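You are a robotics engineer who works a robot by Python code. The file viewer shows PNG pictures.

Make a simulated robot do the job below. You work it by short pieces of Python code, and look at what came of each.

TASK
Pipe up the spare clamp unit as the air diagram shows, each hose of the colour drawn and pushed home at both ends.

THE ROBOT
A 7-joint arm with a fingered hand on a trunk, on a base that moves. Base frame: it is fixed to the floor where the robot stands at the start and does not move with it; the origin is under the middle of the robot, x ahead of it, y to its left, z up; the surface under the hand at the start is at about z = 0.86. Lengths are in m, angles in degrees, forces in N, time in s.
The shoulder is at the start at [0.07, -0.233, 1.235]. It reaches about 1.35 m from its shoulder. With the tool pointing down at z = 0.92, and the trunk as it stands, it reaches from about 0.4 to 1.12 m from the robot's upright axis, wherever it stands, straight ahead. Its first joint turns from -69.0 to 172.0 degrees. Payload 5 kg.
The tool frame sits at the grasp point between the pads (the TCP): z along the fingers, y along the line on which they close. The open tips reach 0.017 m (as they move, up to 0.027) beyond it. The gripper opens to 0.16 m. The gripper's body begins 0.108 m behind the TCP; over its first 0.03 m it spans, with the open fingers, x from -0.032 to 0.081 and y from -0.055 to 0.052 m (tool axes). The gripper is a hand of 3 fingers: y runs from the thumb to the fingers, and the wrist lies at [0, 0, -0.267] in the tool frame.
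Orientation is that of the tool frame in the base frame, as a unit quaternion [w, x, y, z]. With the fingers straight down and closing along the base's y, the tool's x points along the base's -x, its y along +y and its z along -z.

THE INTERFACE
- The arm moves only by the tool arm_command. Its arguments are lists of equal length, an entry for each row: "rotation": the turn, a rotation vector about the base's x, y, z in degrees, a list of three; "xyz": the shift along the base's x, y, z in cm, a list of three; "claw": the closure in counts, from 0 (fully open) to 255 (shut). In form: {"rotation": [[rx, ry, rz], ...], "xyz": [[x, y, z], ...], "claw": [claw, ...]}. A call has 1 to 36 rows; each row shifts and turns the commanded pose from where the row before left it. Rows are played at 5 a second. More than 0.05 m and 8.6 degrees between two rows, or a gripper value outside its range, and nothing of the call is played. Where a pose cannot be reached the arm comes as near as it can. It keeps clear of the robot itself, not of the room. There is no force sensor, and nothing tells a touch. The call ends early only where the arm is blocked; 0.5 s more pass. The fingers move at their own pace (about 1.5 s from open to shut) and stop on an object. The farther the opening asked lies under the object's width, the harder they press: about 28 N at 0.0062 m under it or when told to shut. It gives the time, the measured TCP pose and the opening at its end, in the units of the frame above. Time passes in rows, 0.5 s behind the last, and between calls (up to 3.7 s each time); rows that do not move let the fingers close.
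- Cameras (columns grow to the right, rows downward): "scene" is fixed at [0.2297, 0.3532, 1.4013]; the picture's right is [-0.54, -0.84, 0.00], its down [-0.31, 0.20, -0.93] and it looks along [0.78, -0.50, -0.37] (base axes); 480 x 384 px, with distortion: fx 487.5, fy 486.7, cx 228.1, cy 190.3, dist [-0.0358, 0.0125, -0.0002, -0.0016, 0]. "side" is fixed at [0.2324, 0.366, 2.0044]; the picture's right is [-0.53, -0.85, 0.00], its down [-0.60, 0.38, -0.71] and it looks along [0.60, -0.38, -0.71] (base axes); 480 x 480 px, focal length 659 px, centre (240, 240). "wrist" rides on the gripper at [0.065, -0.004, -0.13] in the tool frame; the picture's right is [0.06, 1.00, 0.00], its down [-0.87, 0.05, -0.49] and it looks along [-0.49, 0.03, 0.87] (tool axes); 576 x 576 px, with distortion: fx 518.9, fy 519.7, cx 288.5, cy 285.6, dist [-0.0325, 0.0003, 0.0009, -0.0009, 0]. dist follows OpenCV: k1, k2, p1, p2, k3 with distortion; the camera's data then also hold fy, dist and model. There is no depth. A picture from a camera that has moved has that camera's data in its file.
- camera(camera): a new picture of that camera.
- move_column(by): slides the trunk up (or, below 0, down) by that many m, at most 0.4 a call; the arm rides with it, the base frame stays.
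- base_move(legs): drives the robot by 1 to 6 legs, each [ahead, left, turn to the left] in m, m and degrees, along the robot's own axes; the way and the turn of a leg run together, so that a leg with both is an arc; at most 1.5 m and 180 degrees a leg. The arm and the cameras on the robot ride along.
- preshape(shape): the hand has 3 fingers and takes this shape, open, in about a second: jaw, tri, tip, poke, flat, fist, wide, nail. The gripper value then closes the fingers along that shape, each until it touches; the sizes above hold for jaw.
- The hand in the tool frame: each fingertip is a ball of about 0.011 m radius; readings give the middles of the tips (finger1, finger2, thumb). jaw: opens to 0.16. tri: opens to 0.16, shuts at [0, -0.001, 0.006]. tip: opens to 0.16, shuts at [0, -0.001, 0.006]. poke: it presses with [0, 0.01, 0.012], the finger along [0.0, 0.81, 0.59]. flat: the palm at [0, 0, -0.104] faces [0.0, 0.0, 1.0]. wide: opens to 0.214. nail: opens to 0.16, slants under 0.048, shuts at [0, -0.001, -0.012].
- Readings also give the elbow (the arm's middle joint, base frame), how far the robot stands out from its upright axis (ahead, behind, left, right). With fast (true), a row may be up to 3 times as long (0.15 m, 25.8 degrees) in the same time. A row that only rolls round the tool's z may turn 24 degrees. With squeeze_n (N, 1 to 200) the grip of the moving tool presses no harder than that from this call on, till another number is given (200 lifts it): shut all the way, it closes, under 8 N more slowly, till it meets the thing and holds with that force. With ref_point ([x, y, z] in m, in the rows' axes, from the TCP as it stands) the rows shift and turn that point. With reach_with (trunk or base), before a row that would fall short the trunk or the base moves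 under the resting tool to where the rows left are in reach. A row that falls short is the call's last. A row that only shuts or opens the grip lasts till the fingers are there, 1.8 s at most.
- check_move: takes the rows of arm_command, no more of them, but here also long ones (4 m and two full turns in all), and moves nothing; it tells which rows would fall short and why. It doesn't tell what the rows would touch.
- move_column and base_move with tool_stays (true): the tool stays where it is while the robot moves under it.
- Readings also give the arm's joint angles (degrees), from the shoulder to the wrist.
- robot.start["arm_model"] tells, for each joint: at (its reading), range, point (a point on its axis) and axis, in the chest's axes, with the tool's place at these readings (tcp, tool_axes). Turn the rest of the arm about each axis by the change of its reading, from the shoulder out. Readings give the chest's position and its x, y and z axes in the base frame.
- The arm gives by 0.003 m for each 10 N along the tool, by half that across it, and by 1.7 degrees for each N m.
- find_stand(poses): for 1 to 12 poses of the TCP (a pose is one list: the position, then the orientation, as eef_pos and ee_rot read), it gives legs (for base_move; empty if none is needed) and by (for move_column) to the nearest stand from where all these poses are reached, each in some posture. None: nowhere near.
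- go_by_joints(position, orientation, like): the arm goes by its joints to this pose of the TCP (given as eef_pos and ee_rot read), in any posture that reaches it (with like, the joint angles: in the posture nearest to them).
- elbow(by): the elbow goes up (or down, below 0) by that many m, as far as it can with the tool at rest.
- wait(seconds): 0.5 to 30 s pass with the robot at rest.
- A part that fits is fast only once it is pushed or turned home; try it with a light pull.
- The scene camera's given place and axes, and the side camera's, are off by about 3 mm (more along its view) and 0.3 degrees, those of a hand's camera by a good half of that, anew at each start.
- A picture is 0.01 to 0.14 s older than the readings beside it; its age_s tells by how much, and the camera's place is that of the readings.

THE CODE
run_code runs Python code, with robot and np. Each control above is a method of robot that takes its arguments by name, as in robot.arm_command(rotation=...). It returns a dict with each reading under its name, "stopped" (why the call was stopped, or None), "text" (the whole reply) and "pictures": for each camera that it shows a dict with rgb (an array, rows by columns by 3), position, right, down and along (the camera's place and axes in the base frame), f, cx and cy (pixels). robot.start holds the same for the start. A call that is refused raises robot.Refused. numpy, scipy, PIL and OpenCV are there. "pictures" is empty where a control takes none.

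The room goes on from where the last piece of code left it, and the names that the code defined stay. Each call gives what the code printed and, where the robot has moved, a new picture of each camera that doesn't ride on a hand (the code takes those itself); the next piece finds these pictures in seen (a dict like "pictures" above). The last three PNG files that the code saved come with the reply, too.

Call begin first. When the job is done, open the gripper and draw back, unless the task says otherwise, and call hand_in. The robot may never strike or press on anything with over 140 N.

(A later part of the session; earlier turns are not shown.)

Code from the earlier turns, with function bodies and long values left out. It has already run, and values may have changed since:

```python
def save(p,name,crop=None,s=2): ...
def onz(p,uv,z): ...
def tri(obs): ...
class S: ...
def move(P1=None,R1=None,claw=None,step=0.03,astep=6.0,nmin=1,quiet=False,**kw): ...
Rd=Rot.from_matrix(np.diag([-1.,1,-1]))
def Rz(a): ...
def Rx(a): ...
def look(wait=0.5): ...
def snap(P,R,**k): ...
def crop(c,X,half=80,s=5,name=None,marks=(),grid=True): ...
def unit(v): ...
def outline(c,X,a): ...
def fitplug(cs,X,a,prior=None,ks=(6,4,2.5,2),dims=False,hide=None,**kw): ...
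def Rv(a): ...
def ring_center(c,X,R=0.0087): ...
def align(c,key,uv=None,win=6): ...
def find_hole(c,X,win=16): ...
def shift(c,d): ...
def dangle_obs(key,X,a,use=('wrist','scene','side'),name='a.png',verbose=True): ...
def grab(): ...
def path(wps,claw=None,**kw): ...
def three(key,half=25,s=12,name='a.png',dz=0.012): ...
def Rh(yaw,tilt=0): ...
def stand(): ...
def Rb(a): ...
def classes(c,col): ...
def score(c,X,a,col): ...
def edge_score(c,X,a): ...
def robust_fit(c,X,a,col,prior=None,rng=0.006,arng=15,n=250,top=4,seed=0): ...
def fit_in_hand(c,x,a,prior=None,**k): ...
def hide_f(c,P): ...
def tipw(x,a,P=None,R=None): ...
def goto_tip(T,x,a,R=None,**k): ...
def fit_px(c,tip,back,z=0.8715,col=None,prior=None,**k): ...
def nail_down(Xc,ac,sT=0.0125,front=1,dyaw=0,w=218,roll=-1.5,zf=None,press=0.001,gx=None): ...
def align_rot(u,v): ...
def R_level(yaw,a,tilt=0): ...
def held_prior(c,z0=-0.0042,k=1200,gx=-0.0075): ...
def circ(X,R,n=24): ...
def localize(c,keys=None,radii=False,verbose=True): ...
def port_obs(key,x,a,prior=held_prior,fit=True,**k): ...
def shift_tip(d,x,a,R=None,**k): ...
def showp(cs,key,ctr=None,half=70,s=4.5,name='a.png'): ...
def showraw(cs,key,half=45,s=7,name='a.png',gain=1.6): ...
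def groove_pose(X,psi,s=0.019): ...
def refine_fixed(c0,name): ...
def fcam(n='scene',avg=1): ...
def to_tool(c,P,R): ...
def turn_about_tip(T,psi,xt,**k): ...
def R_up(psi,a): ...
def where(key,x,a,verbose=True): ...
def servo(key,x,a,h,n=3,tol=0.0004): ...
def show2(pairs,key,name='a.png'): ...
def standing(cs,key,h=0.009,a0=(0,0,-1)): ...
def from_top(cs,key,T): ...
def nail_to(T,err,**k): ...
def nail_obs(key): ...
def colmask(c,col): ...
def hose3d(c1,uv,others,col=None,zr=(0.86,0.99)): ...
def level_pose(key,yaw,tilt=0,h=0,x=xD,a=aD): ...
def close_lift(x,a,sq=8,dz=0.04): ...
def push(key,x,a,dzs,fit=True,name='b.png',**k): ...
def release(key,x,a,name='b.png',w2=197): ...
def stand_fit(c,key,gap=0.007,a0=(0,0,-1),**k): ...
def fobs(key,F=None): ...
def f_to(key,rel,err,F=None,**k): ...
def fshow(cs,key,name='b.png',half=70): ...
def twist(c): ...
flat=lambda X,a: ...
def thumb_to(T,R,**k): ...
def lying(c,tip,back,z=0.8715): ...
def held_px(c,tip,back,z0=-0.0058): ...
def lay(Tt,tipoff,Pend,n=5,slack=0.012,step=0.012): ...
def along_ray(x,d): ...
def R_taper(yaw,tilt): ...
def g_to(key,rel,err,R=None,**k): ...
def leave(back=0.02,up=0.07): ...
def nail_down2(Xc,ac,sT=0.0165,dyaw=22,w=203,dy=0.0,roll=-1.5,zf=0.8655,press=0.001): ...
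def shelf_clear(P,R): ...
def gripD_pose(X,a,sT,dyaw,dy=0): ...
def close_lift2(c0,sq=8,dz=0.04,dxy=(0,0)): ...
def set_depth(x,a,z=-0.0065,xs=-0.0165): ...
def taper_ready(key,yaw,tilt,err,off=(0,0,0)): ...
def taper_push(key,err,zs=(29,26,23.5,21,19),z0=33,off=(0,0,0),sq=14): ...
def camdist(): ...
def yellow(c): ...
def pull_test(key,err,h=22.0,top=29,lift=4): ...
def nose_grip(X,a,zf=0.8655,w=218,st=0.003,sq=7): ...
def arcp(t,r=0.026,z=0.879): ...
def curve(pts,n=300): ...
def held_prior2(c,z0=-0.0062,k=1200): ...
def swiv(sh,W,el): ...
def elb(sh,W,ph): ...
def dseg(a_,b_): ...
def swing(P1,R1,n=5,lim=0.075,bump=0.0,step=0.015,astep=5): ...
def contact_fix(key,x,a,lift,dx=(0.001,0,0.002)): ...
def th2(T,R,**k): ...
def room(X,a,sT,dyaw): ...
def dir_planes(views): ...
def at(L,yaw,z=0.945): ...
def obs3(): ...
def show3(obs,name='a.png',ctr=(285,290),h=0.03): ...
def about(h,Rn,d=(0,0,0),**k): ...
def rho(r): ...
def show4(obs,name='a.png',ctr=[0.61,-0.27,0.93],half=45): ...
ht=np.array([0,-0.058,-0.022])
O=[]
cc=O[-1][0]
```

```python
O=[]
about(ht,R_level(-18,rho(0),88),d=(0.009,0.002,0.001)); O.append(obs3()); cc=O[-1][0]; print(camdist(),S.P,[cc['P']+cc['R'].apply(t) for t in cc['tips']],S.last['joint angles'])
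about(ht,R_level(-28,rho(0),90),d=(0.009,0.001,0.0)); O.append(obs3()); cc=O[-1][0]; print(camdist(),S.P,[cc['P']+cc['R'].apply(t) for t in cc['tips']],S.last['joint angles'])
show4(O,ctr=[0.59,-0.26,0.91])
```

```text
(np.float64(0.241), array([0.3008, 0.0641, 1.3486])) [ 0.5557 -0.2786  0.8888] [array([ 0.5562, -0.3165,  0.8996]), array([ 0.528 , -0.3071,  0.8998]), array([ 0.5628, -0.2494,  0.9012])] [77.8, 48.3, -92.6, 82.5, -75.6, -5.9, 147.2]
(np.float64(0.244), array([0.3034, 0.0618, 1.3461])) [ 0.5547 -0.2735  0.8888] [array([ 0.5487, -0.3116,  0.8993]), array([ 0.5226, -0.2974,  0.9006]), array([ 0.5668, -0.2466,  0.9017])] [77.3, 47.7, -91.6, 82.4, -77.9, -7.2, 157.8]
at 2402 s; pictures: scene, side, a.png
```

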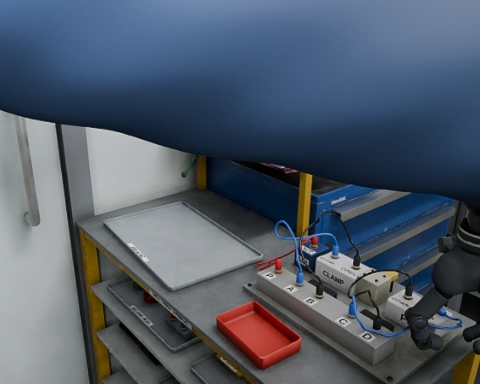

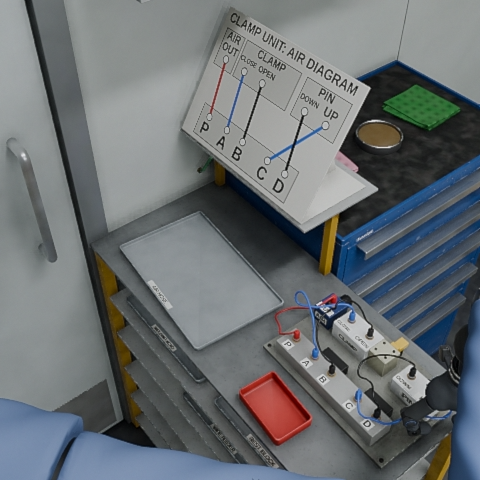

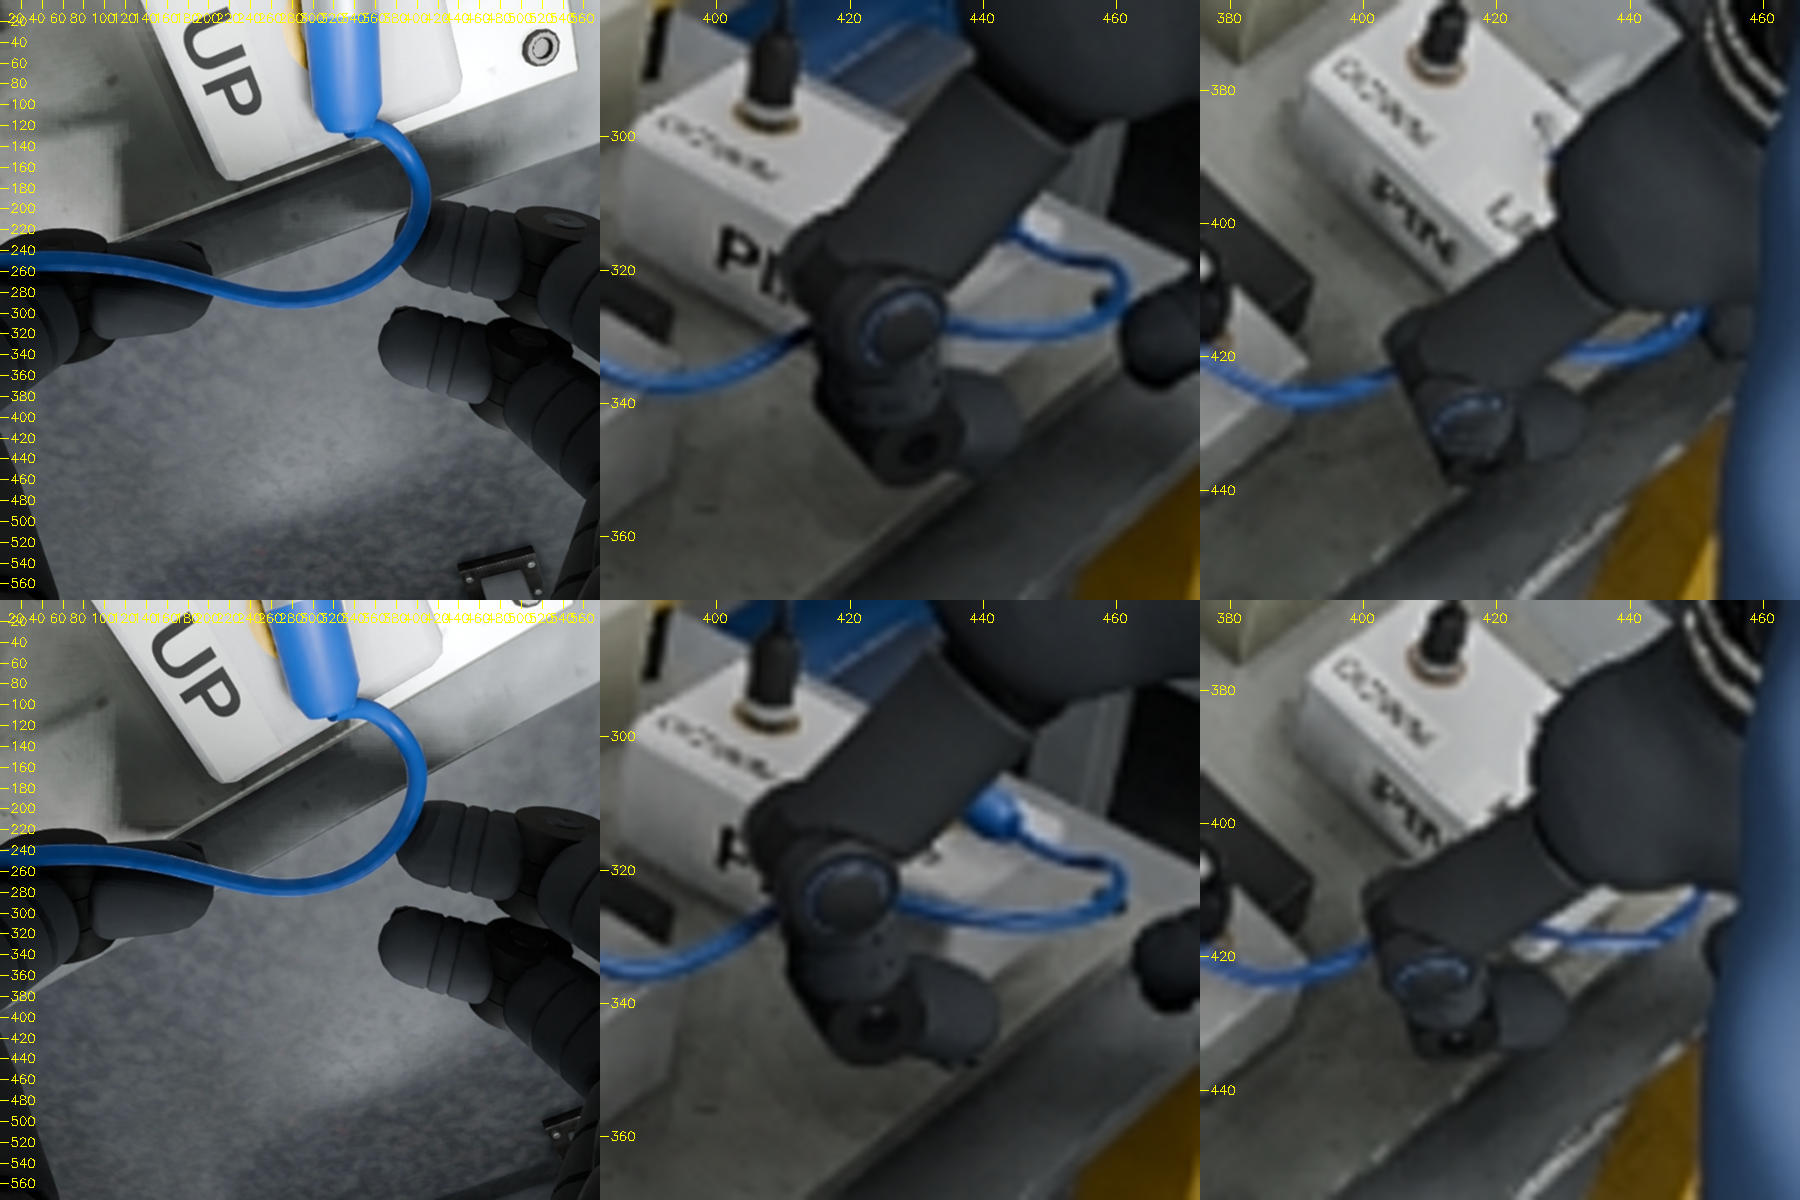

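```python
O=[]
move(S.P+[0.014,0.0,0.0],step=0.003,quiet=True); O.append(obs3())
move(S.P+[-0.018,0.0,-0.004],step=0.003,quiet=True); O.append(obs3())
move(S.P+[-0.018,0.004,-0.002],step=0.003,quiet=True); O.append(obs3()); cc=O[-1][0]; print(camdist(),S.P,[cc['P']+cc['R'].apply(t) for t in cc['tips']],S.last['joint angles'])
show4(O,ctr=[0.59,-0.26,0.91])
```

```text
no ring seen
no ring seen
(np.float64(0.234), array([0.2904, 0.0681, 1.3468])) [ 0.5327 -0.2695  0.8828] [array([ 0.528 , -0.3062,  0.8928]), array([ 0.5019, -0.292 ,  0.894 ]), array([ 0.5462, -0.2414,  0.8952])] [78.0, 49.4, -93.1, 82.7, -77.0, -6.4, 156.5]
at 2410 s; pictures: scene, side, a.png
```

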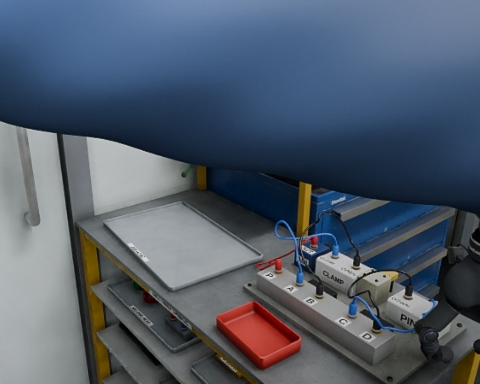

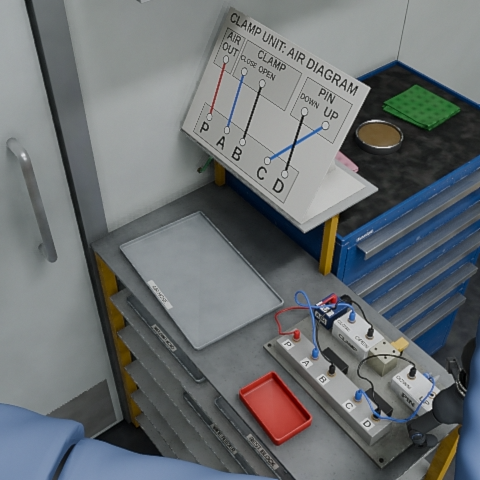

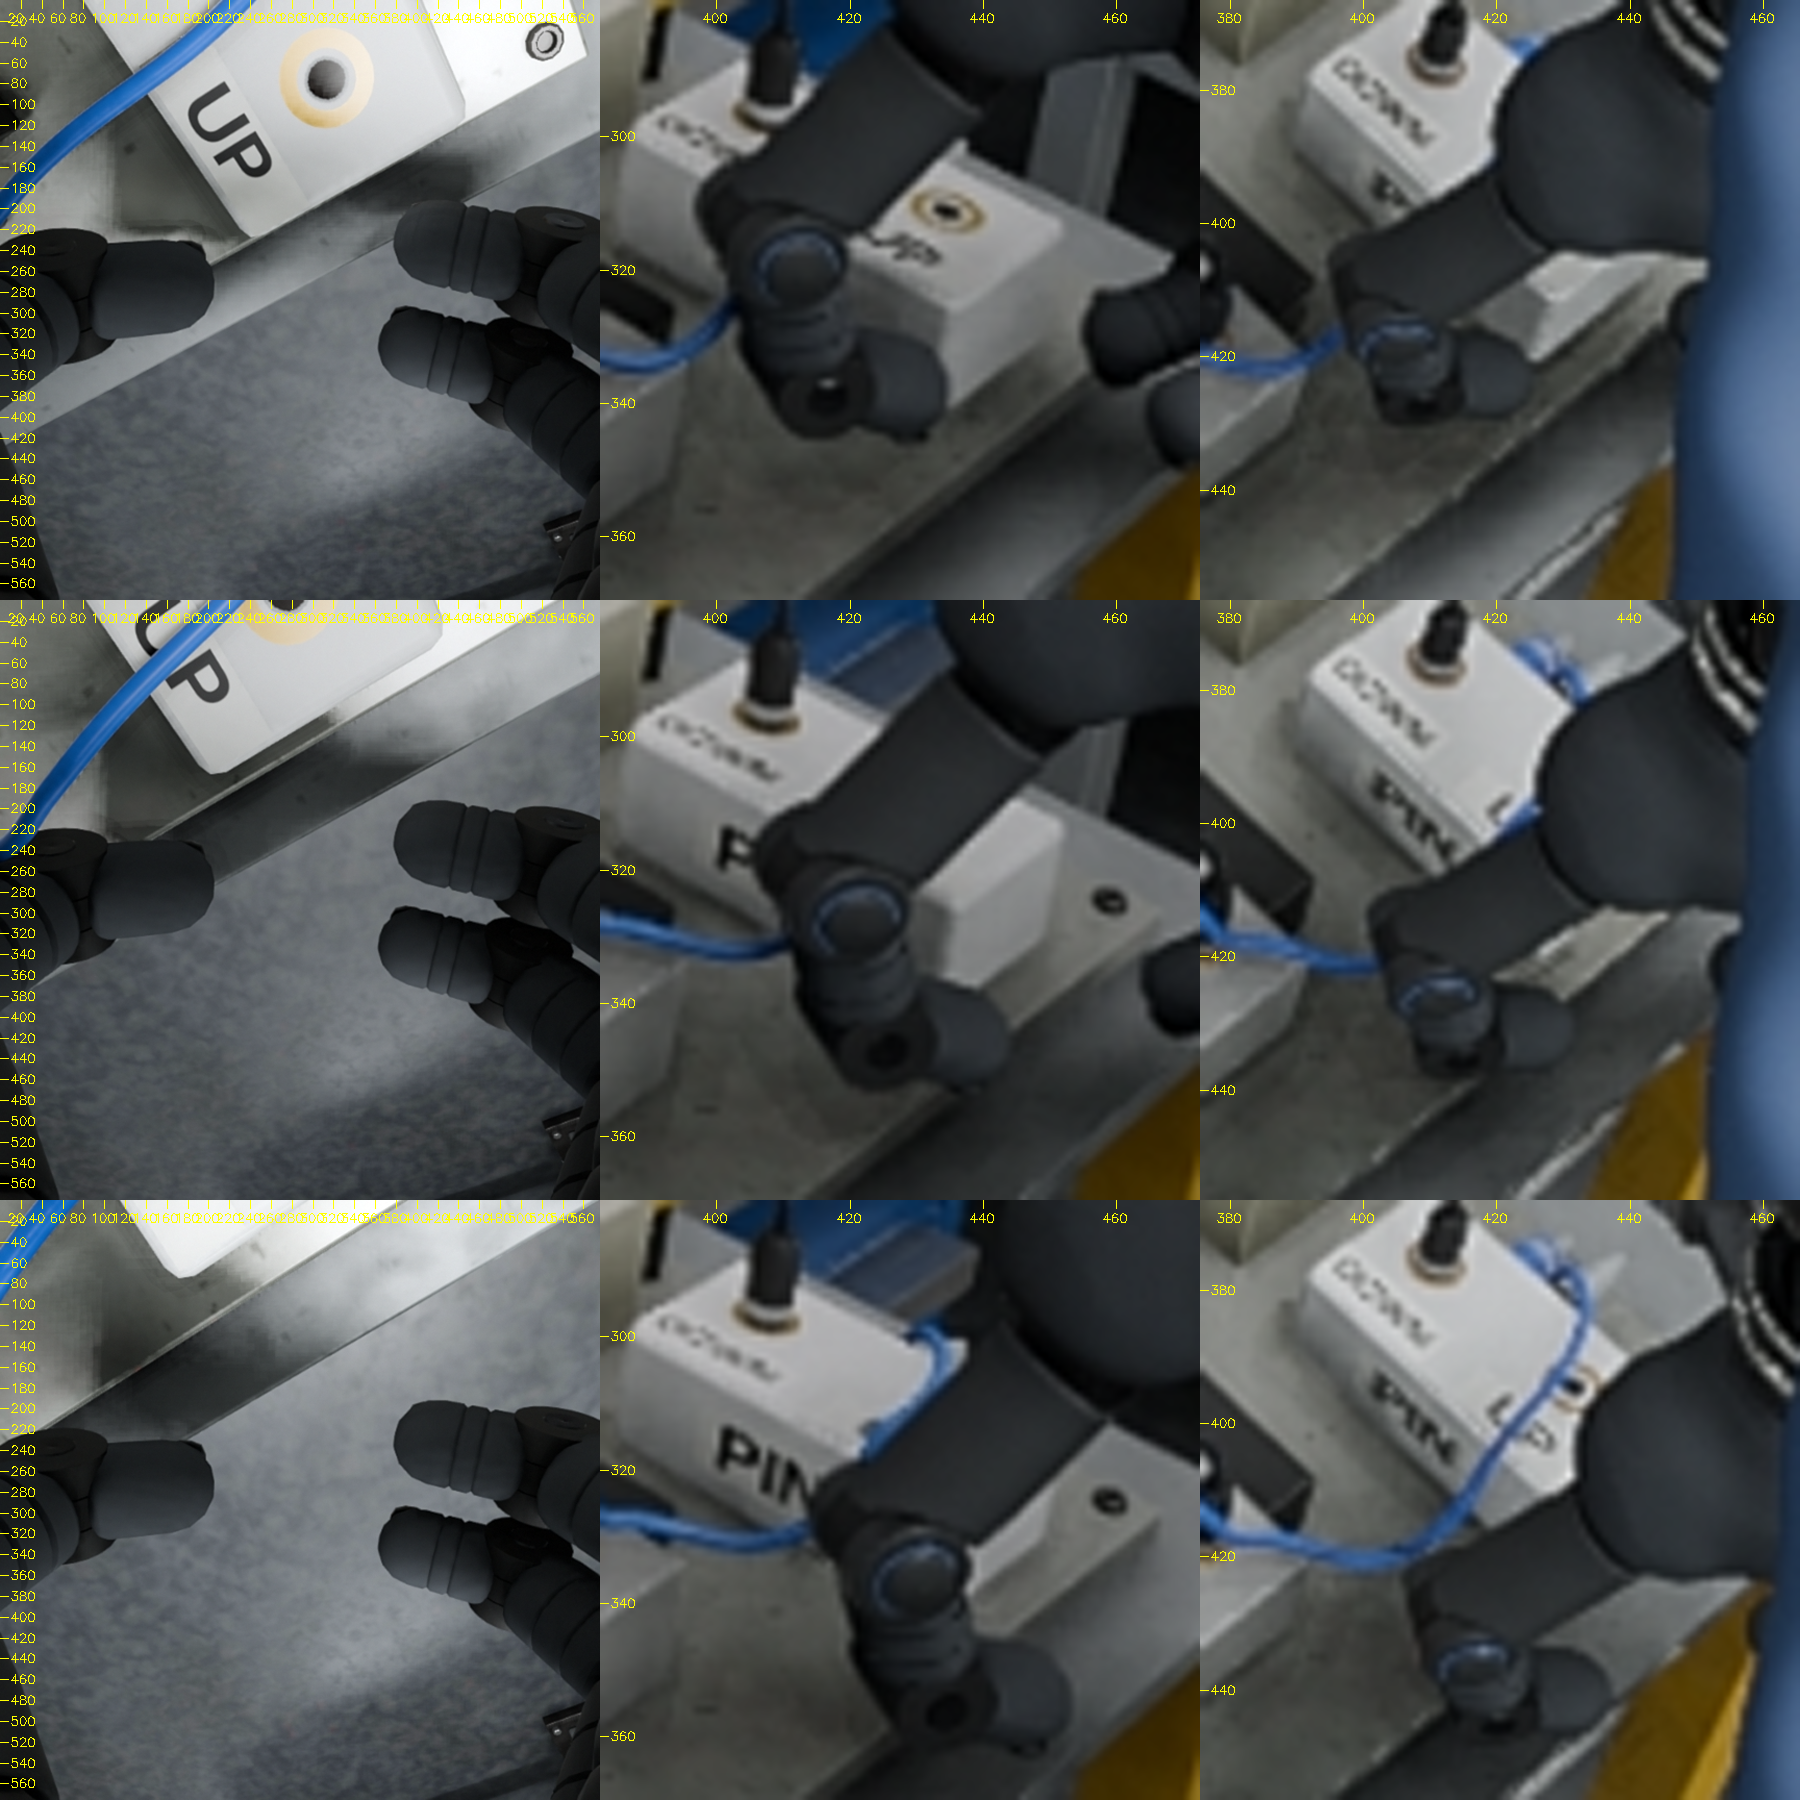

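```python
move(S.P+[-0.015,0.0,0.03],step=0.008,quiet=True)
move([0.53,-0.28,1.02],quiet=True)
swing([0.57,-0.33,1.04],Rz(-170)*Rd,n=3); c1=localize(look(),verbose=False)
swing([0.62,-0.34,1.04],Rz(-130)*Rd,n=3); c2=localize(look(),verbose=False)
save(c1,'a.png',s=1.6); save(c2,'b.png',s=1.6)
```

```text
camdist [0.265, 0.279, 0.293] [103.2, 41.7, -117.4, 81.0, -73.0, 12.0, 124.8]
camdist [0.304, 0.311, 0.323] [104.8, 36.6, -121.9, 80.3, -69.2, 15.2, 89.2]
at 2420 s; pictures: scene, side, a.png, b.png
```

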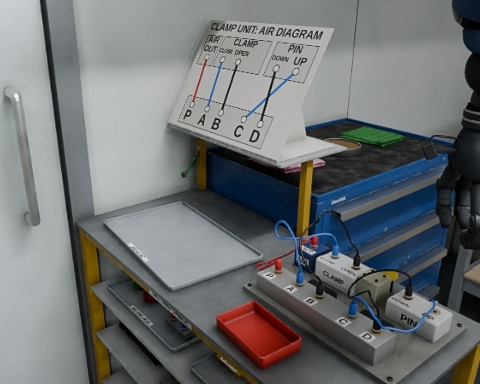

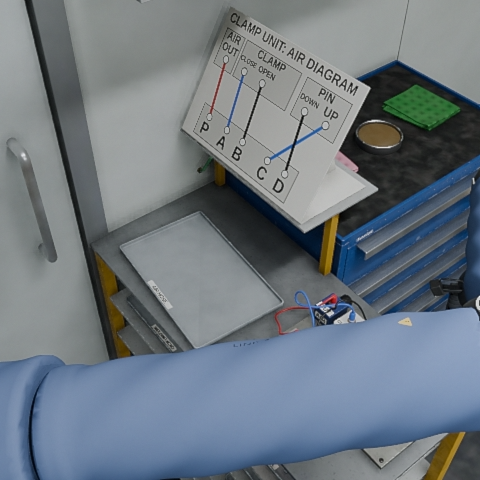

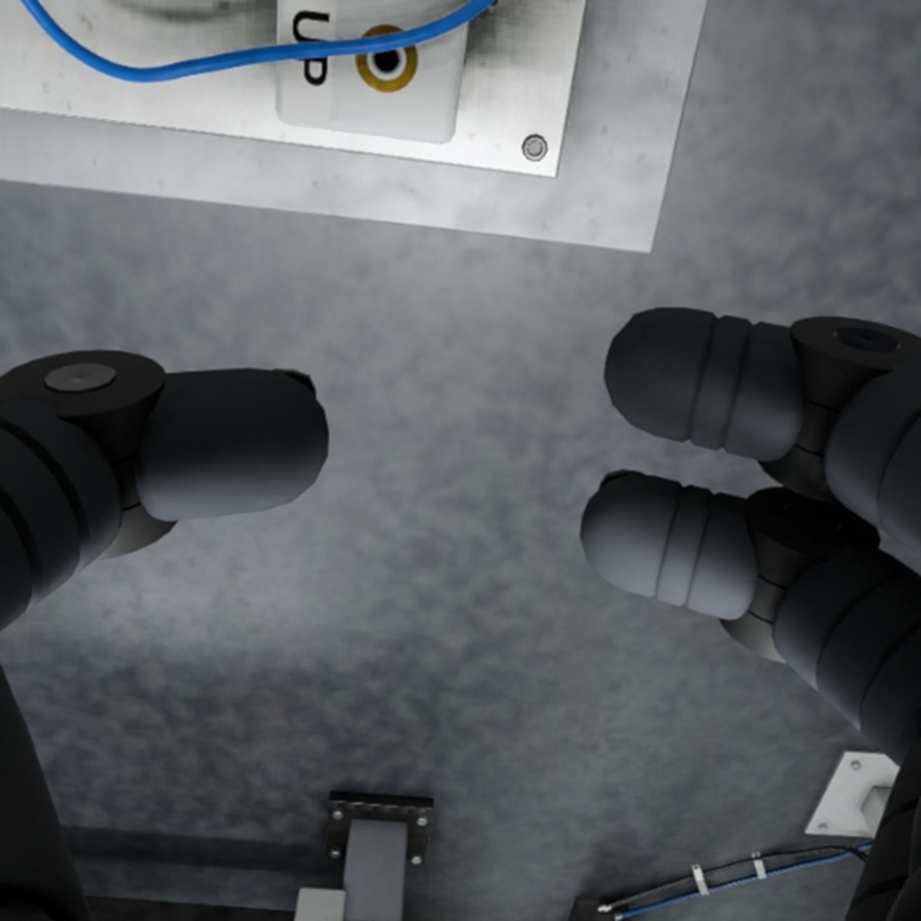

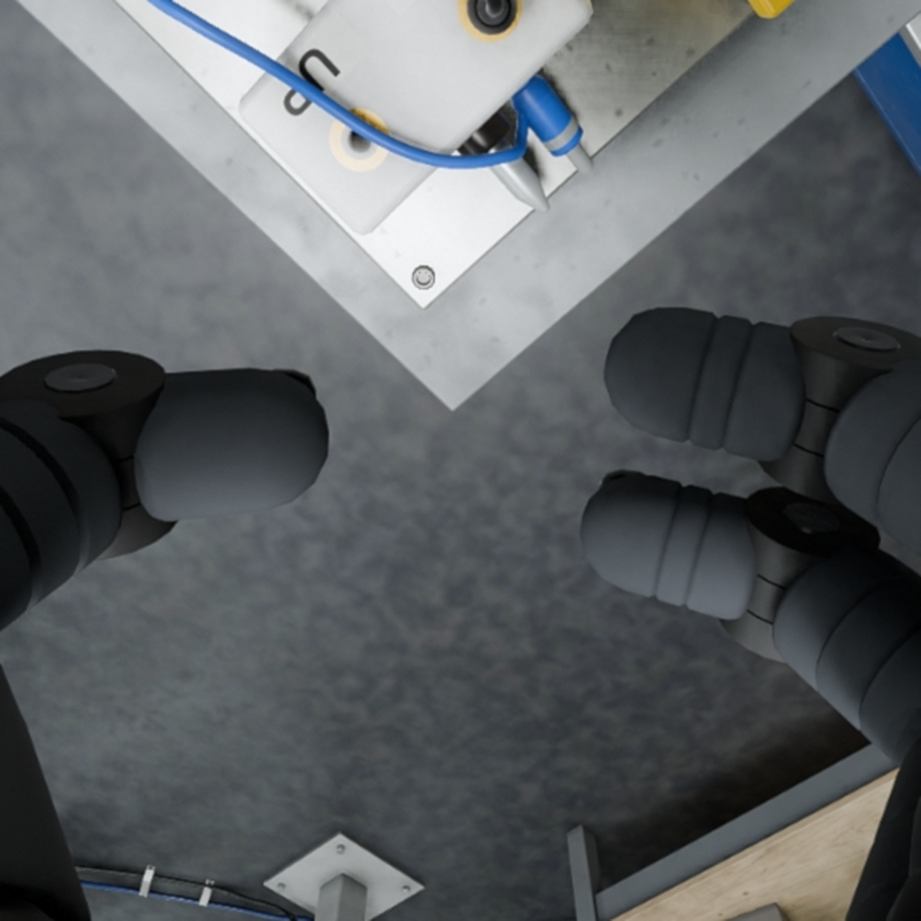

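```python
swing([0.66,-0.37,1.01],Rz(-100)*Rd,n=2); c3=localize(look())
swing([0.60,-0.40,0.99],Rz(-90)*Rd,n=2); c4=localize(look())
swing([0.63,-0.37,1.01],Rz(-20)*Rd,n=3); c5=localize(look())
save(np.hstack([crop(c,[0.635,-0.335,0.89],110,3) for c in (c3,c4,c5)]),'a.png',s=1)
save(c5,'b.png',s=1.5)
```

```text
camdist [0.338, 0.352] [103.7, 30.3, -125.9, 74.6, -64.7, 18.5, 60.5]
no ring seen
camdist [0.346, 0.343] [100.2, 31.8, -124.1, 66.5, -66.4, 19.1, 42.1]
no ring seen
camdist [0.342, 0.341, 0.34] [102.9, 32.7, -124.6, 74.1, -66.0, 17.6, -22.5]
localize ['DOWN', 'OUT', 'UP'] d mm [-1.2  0.3 -0.1] rot [ 0.02  0.04 -0.13] res 0.02
at 2430 s; pictures: scene, side, a.png, b.png
```

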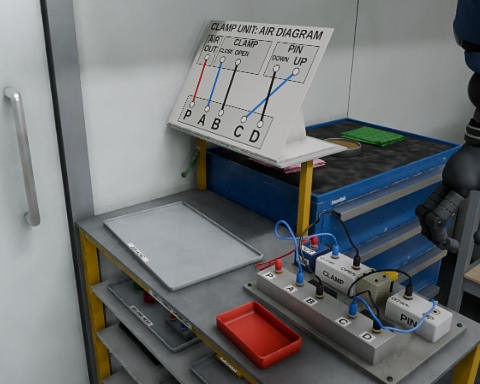

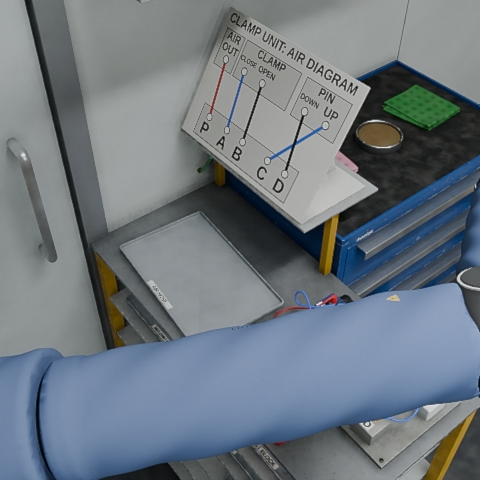

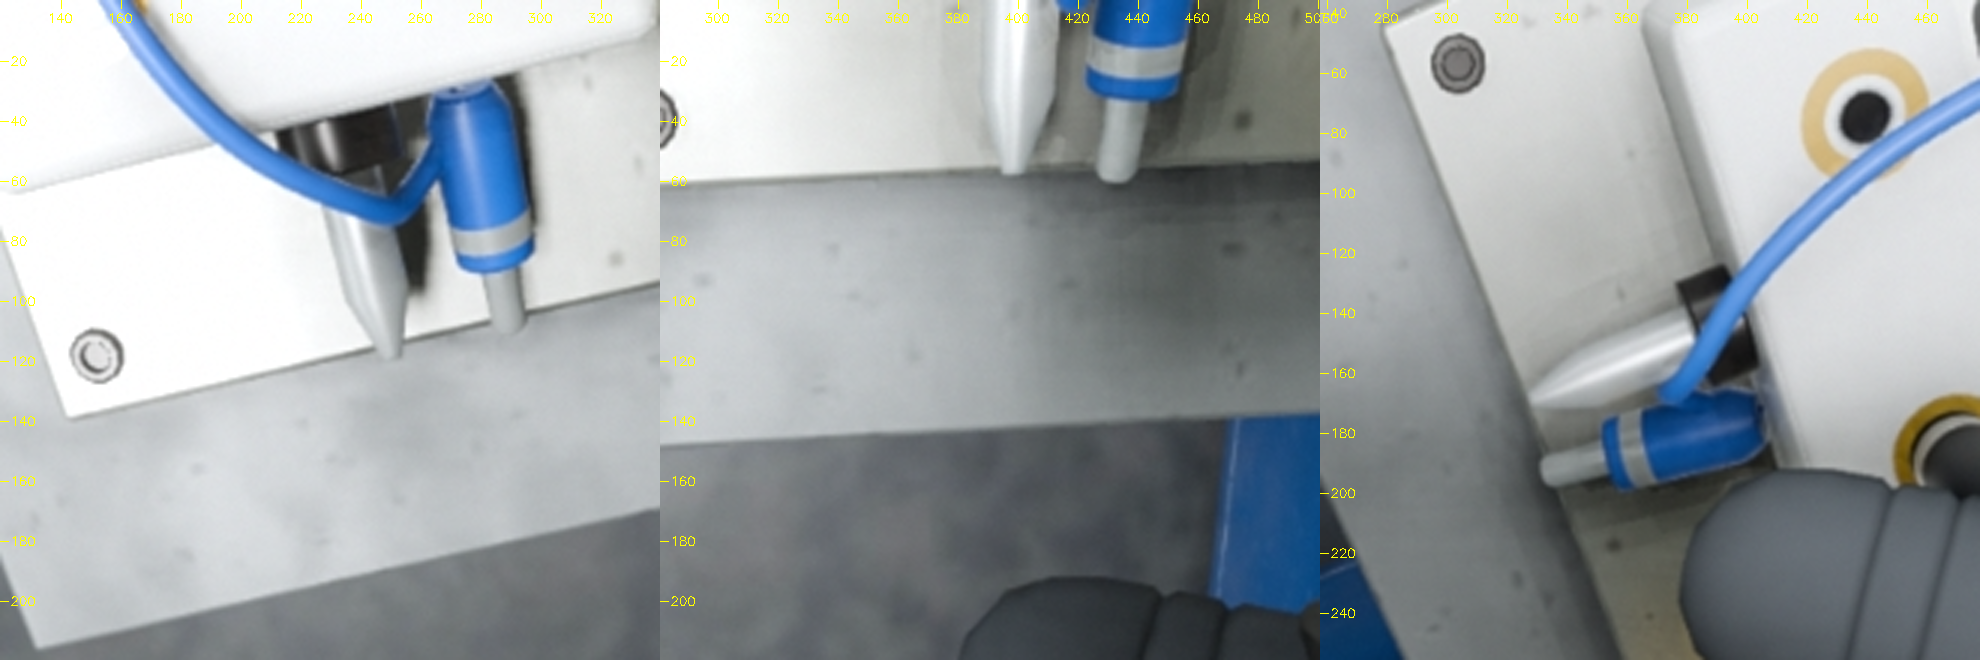

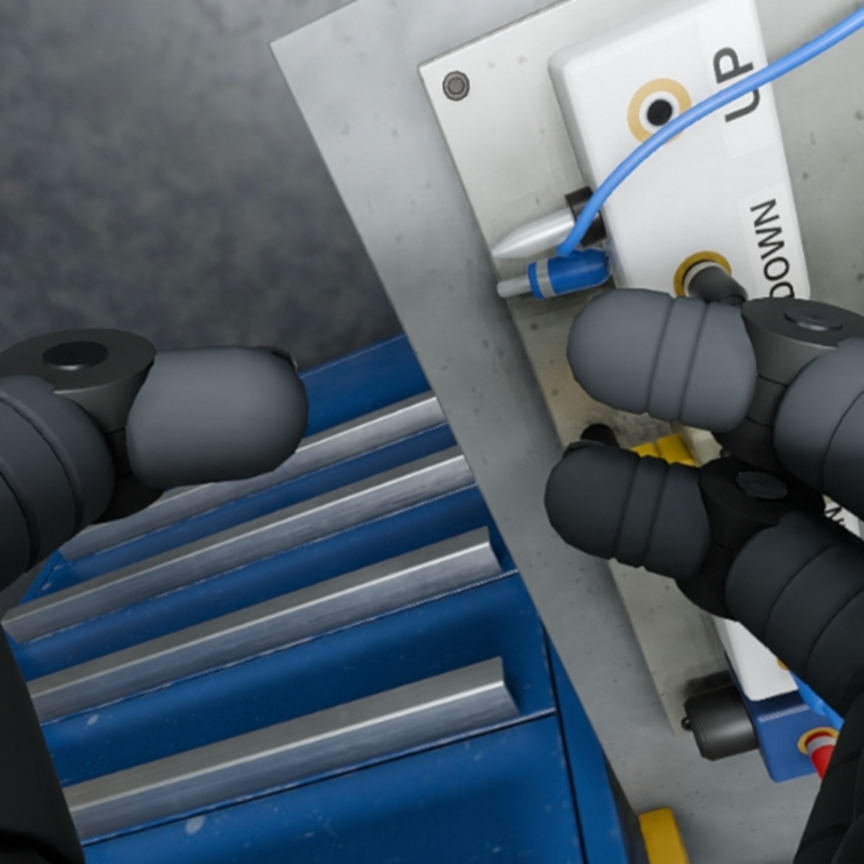

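```python
print('tip',tri([(c3,(288.5,110)),(c4,(432,60)),(c5,(332,192.5)),(c2,(368,106))]))
print('ring',tri([(c3,(284,80)),(c4,(438.5,19)),(c5,(360,187))]))
print('pin tip',tri([(c3,(249,119)),(c4,(398,57)),(c5,(328,169)),(c2,(340,131))]))
X,A=robust_fit(c5,onz(c5,(354,188),0.888),unit([0.1,-0.95,-0.2]),'blue',rng=0.008,arng=20,n=400); print(X,A,robust_fit.s)
X,A=fitplug([c3,c5,c2],X,A); print('joint',X,A,'back',X-0.026*A)
save(np.hstack([crop(c,[0.635,-0.335,0.89],70,4.6,marks=outline(c,X,A)) for c in (c3,c2,c5)]),'a.png',s=1)
s1=fcam('scene',2)
for uv in [(378,165),(390,143),(410,115),(440,90),(480,65),(520,43),(570,12)]:
    print(uv,hose3d(c5,uv,[c2,c3,c1,s1],zr=(0.87,0.97)))
```

```text
tip (array([ 0.6591, -0.3578,  0.8726]), [[0.6, 1.2], [-1.3, 0.5], [0.7, 0.7], [-0.9, -0.7]])
ring (array([ 0.6585, -0.3422,  0.8764]), [[0.1, -0.5], [-0.4, 3.0], [1.7, -0.7]])
pin tip (array([ 0.6404, -0.3561,  0.8898]), [[0.2, 0.6], [-1.2, 0.8], [1.0, 0.1], [0.1, -0.5]])
[ 0.6565 -0.3459  0.881 ] [ 0.0646 -0.9498 -0.3061] 5.4017928805554405
joint [ 0.6585 -0.3455  0.8755] [ 0.0676 -0.9486 -0.3091] back [ 0.6567 -0.3209  0.8836]
(378, 165) (array([ 0.6524, -0.331 ,  0.8705]), np.float64(2.00444395840168))
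(390, 143) (array([ 0.6318, -0.3266,  0.907 ]), np.float64(2.131215363740921))
(410, 115) (array([ 0.6218, -0.3162,  0.9115]), np.float64(2.723497301340103))
(440, 90) (array([ 0.6143, -0.3027,  0.913 ]), np.float64(2.2151732444763184))
(480, 65) (array([ 0.6087, -0.2863,  0.9155]), np.float64(1.9396823793649673))
(520, 43) (array([ 0.6043, -0.2716,  0.9205]), np.float64(1.988034874200821))
(570, 12) (array([ 0.598 , -0.2548,  0.925 ]), np.float64(1.8119481801986694))
at 2430 s; pictures: a.png
```

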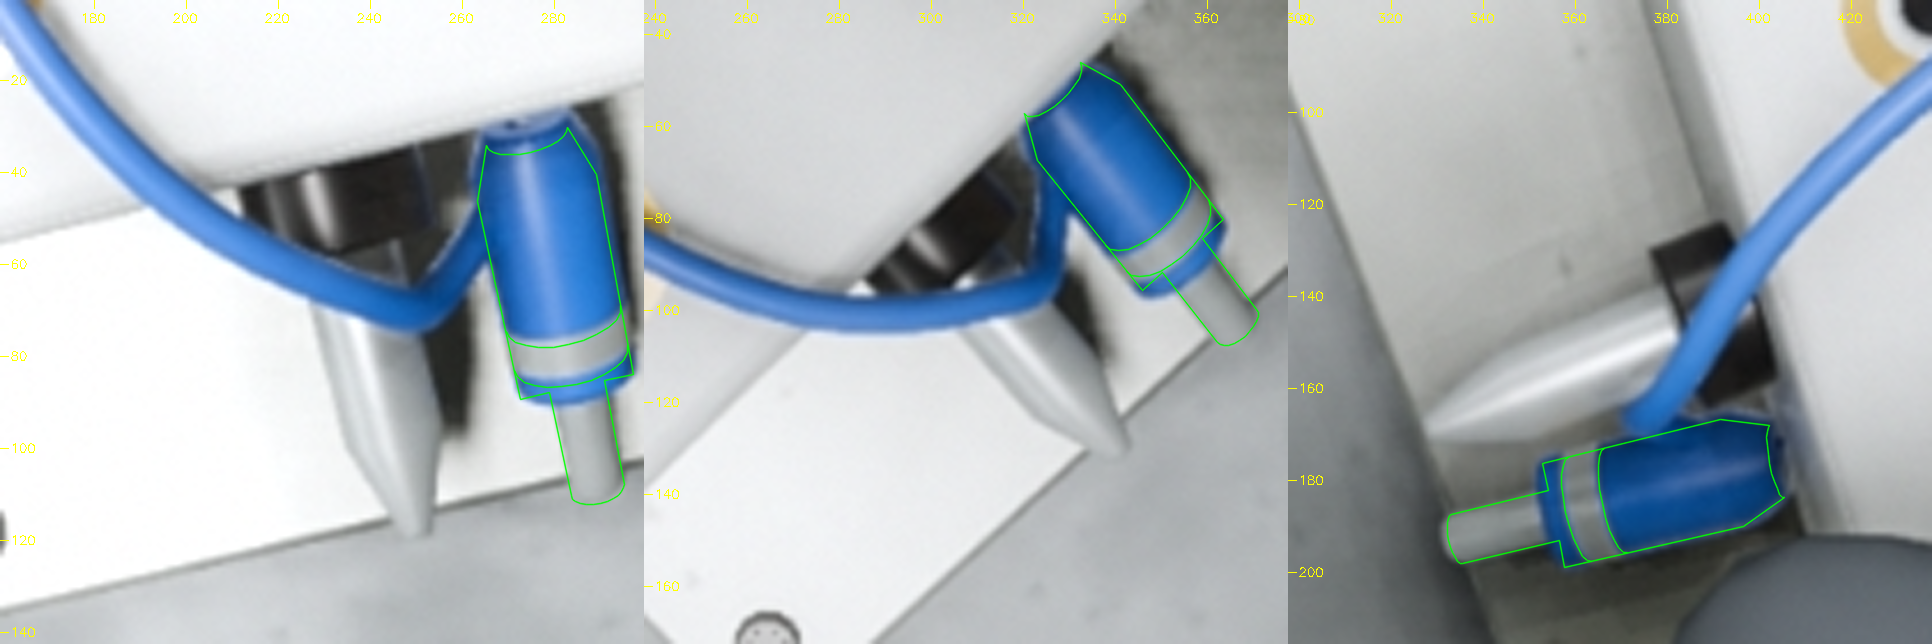

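```python
swing([0.60,-0.27,1.03],Rz(-70)*Rd,n=3); c1=localize(look())
c2=localize(snap([0.56,-0.22,1.02],Rz(-70)*Rd,quiet=True))
c3=localize(snap([0.61,-0.20,1.04],Rz(-70)*Rd,quiet=True))
save(np.hstack([crop(c,(288,200),200,1.6) for c in (c1,c2,c3)]),'a.png',s=1)
```

```text
camdist [0.316, 0.295, 0.274] [102.6, 44.9, -115.5, 92.0, -72.6, 7.9, 32.1]
localize ['C', 'DOWN', 'UP'] d mm [-0.5 -0.7 -0.7] rot [-0.02  0.04 -0.05] res 0.0 
localize ['D', 'UP'] d mm [-0.5 -1.5 -0.1] rot [-0.05  0.03 -0.04] res 0.0 
localize ['B', 'C', 'D', 'DOWN', 'UP'] d mm [-0.2 -0.7 -0.1] rot [-0.01 -0.02 -0.08] res 0.01
at 2436 s; pictures: scene, side, a.png
```

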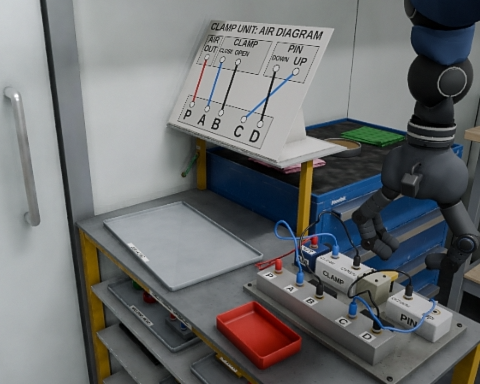

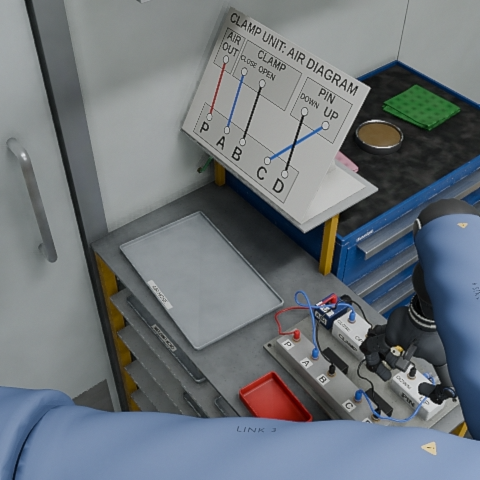

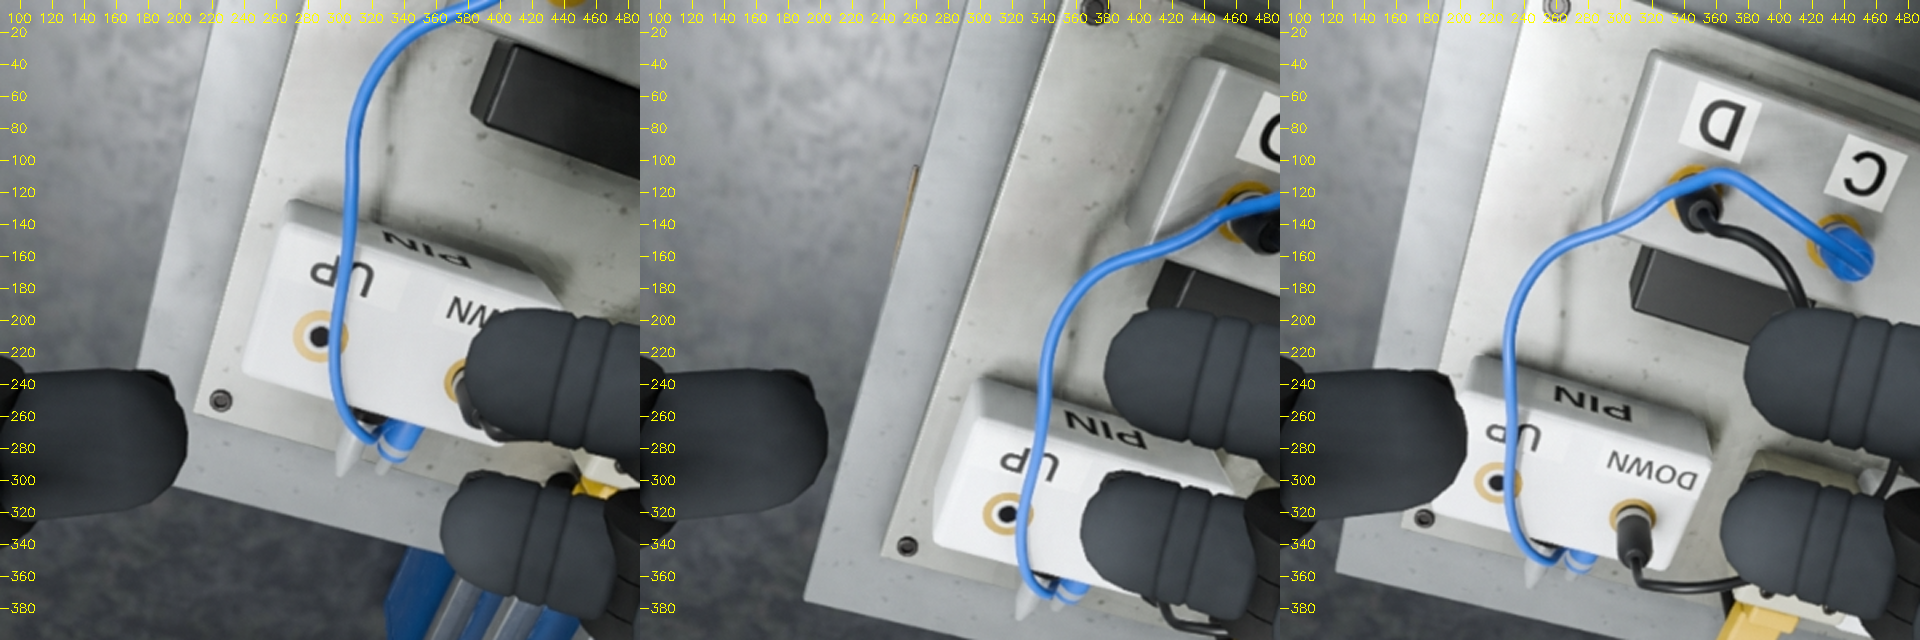

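```python
for uv in [(231,300),(233,270),(232,245),(231,220),(235,195),(248,168),(275,149),(305,137),(335,118),(362,109),(400,131)]:
    print(uv,hose3d(c3,uv,[c1,c2],zr=(0.90,0.97)))
print('black corner',tri([(c1,(390,76)),(c3,(314,194))]),tri([(c1,(405,25)),(c3,(326,157))]))
print('block FL',tri([(c1,(268,143)),(c2,(292,258)),(c3,(207,243))]))
print('table corner',onz(c2,(190,375),0.8605),'edge',onz(c2,(283,0),0.8605),'plate',onz(c2,(238,347),0.869),onz(c2,(345,10),0.869))
```

```text
(231, 300) (array([ 0.6109, -0.2957,  0.9165]), np.float64(1.3732339143753052))
(233, 270) (array([ 0.6053, -0.2749,  0.92  ]), np.float64(1.518247127532959))
(232, 245) (array([ 0.5993, -0.2586,  0.9245]), np.float64(1.7665075063705444))
(231, 220) (array([ 0.5941, -0.2452,  0.927 ]), np.float64(1.5579182505607605))
(235, 195) (array([ 0.591 , -0.2336,  0.922 ]), np.float64(1.6727533340454102))
(248, 168) (array([ 0.5928, -0.2201,  0.9155]), np.float64(1.829784870147705))
(275, 149) (array([ 0.6013, -0.2064,  0.9145]), np.float64(1.799211323261261))
(305, 137) (array([ 0.6135, -0.1964,  0.91  ]), np.float64(1.6396141648292542))
(335, 118) (array([ 0.6217, -0.1802,  0.922 ]), np.float64(0.9732903838157654))
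(362, 109) (array([ 0.6239, -0.1676,  0.956 ]), np.float64(0.9800315499305725))
(400, 131) (array([ 0.6428, -0.1691,  0.9525]), np.float64(0.9792850017547607))
black corner (array([ 0.6305, -0.2252,  0.8964]), [[3.1, 2.1], [-2.7, -1.8]]) (array([ 0.6263, -0.2031,  0.8999]), [[4.8, 3.1], [-4.2, -2.6]])
block FL (array([ 0.587 , -0.2816,  0.8857]), [[-2.8, 1.9], [3.9, -0.5], [-1.3, -1.1]])
table corner [ 0.5606 -0.4079  0.8605] edge [ 0.53   -0.1661  0.8605] plate [ 0.5818 -0.3653  0.869 ] [ 0.5591 -0.1581  0.869 ]
at 2436 s; pictures: none, as the robot has not moved
```

```python
R=Rz(-80)*Rd*Rx(-5); print(R.apply([0,0.045,0]))
E2=np.array([0.003,0.003,0])
move(claw=212,quiet=True); robot.wait(seconds=0.8)
T=np.array([0.592,-0.245,0.0])+E2
move(T+[0,0,0.97],R,quiet=True)
c0=snap(T+[0,0,0.925],R,step=0.008,quiet=True)
c1=snap(T+[0,0,0.901],R,step=0.005,quiet=True); print(c1['P'],[c1['P']+c1['R'].apply(t) for t in c1['tips']]); s1=fcam('scene')
save(np.hstack([c0['rgb'],c1['rgb'],crop(s1,[0.6,-0.25,0.92],48,6)]),'a.png',s=1.1)
```

```text
[0.0441 0.0078 0.0039]
[ 0.5928 -0.2428  0.9002] [array([ 0.613 , -0.2246,  0.9151]), array([ 0.6179, -0.2535,  0.9141]), array([ 0.5662, -0.247 ,  0.9109])]
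at 2444 s; pictures: scene, side, a.png
```

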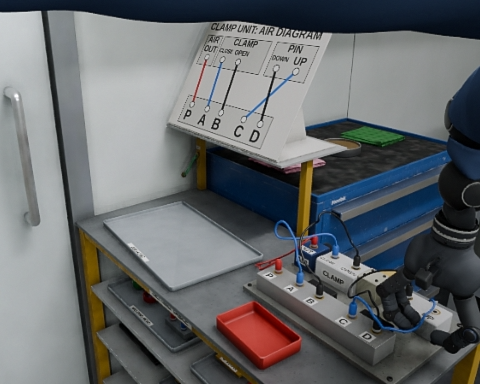

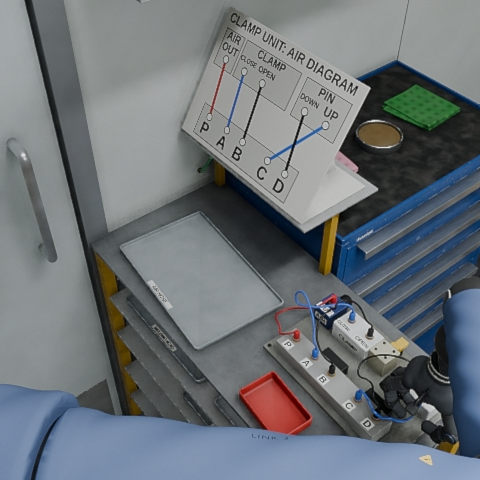

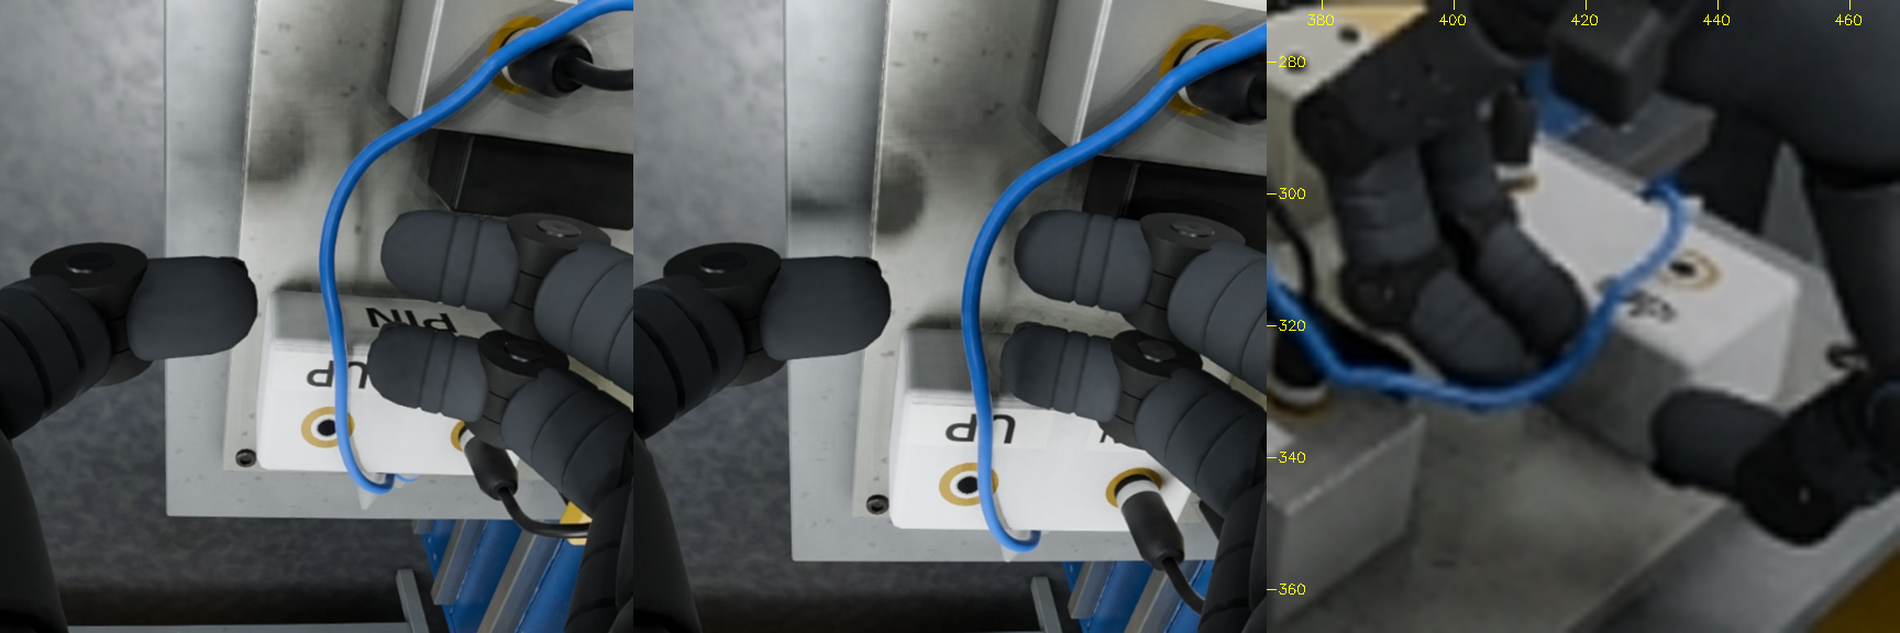

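```python
print('black top corner',tri([(c0,(426,127)),(c1,(458,150)),(c3,(321,159))]))
for uv in [(316,380),(310,330),(306,280),(312,230),(335,180),(370,150)]:
    X,sc=hose3d(c1,uv,[c2,c3,s1],zr=(0.90,0.95)); print(uv,X,round(sc,2),c1['R'].inv().apply(X-c1['P']))
save(np.hstack([crop(c0,(420,140),60,5),crop(c1,(450,160),60,5),crop(c3,(330,170),60,5)]),'a.png',s=1)
```

```text
black top corner (array([ 0.6256, -0.2031,  0.9053]), [[1.4, 1.4], [-1.4, 3.0], [0.2, -2.2]])
(316, 380) [ 0.6012 -0.2596  0.9295] 1.17 [-0.0179  0.0081 -0.0287]
(310, 330) [ 0.5976 -0.2502  0.922 ] 1.77 [-0.0081  0.0055 -0.0214]
(306, 280) [ 0.592  -0.2347  0.9255] 1.67 [ 0.0082  0.003  -0.0251]
(312, 230) [ 0.5917 -0.2241  0.921 ] 2.15 [ 0.0186  0.004  -0.0205]
(335, 180) [ 0.595  -0.213   0.9175] 2.25 [ 0.029   0.0088 -0.0165]
(370, 150) [ 0.6006 -0.2049  0.9175] 2.16 [ 0.036   0.0157 -0.0159]
at 2444 s; pictures: a.png
```

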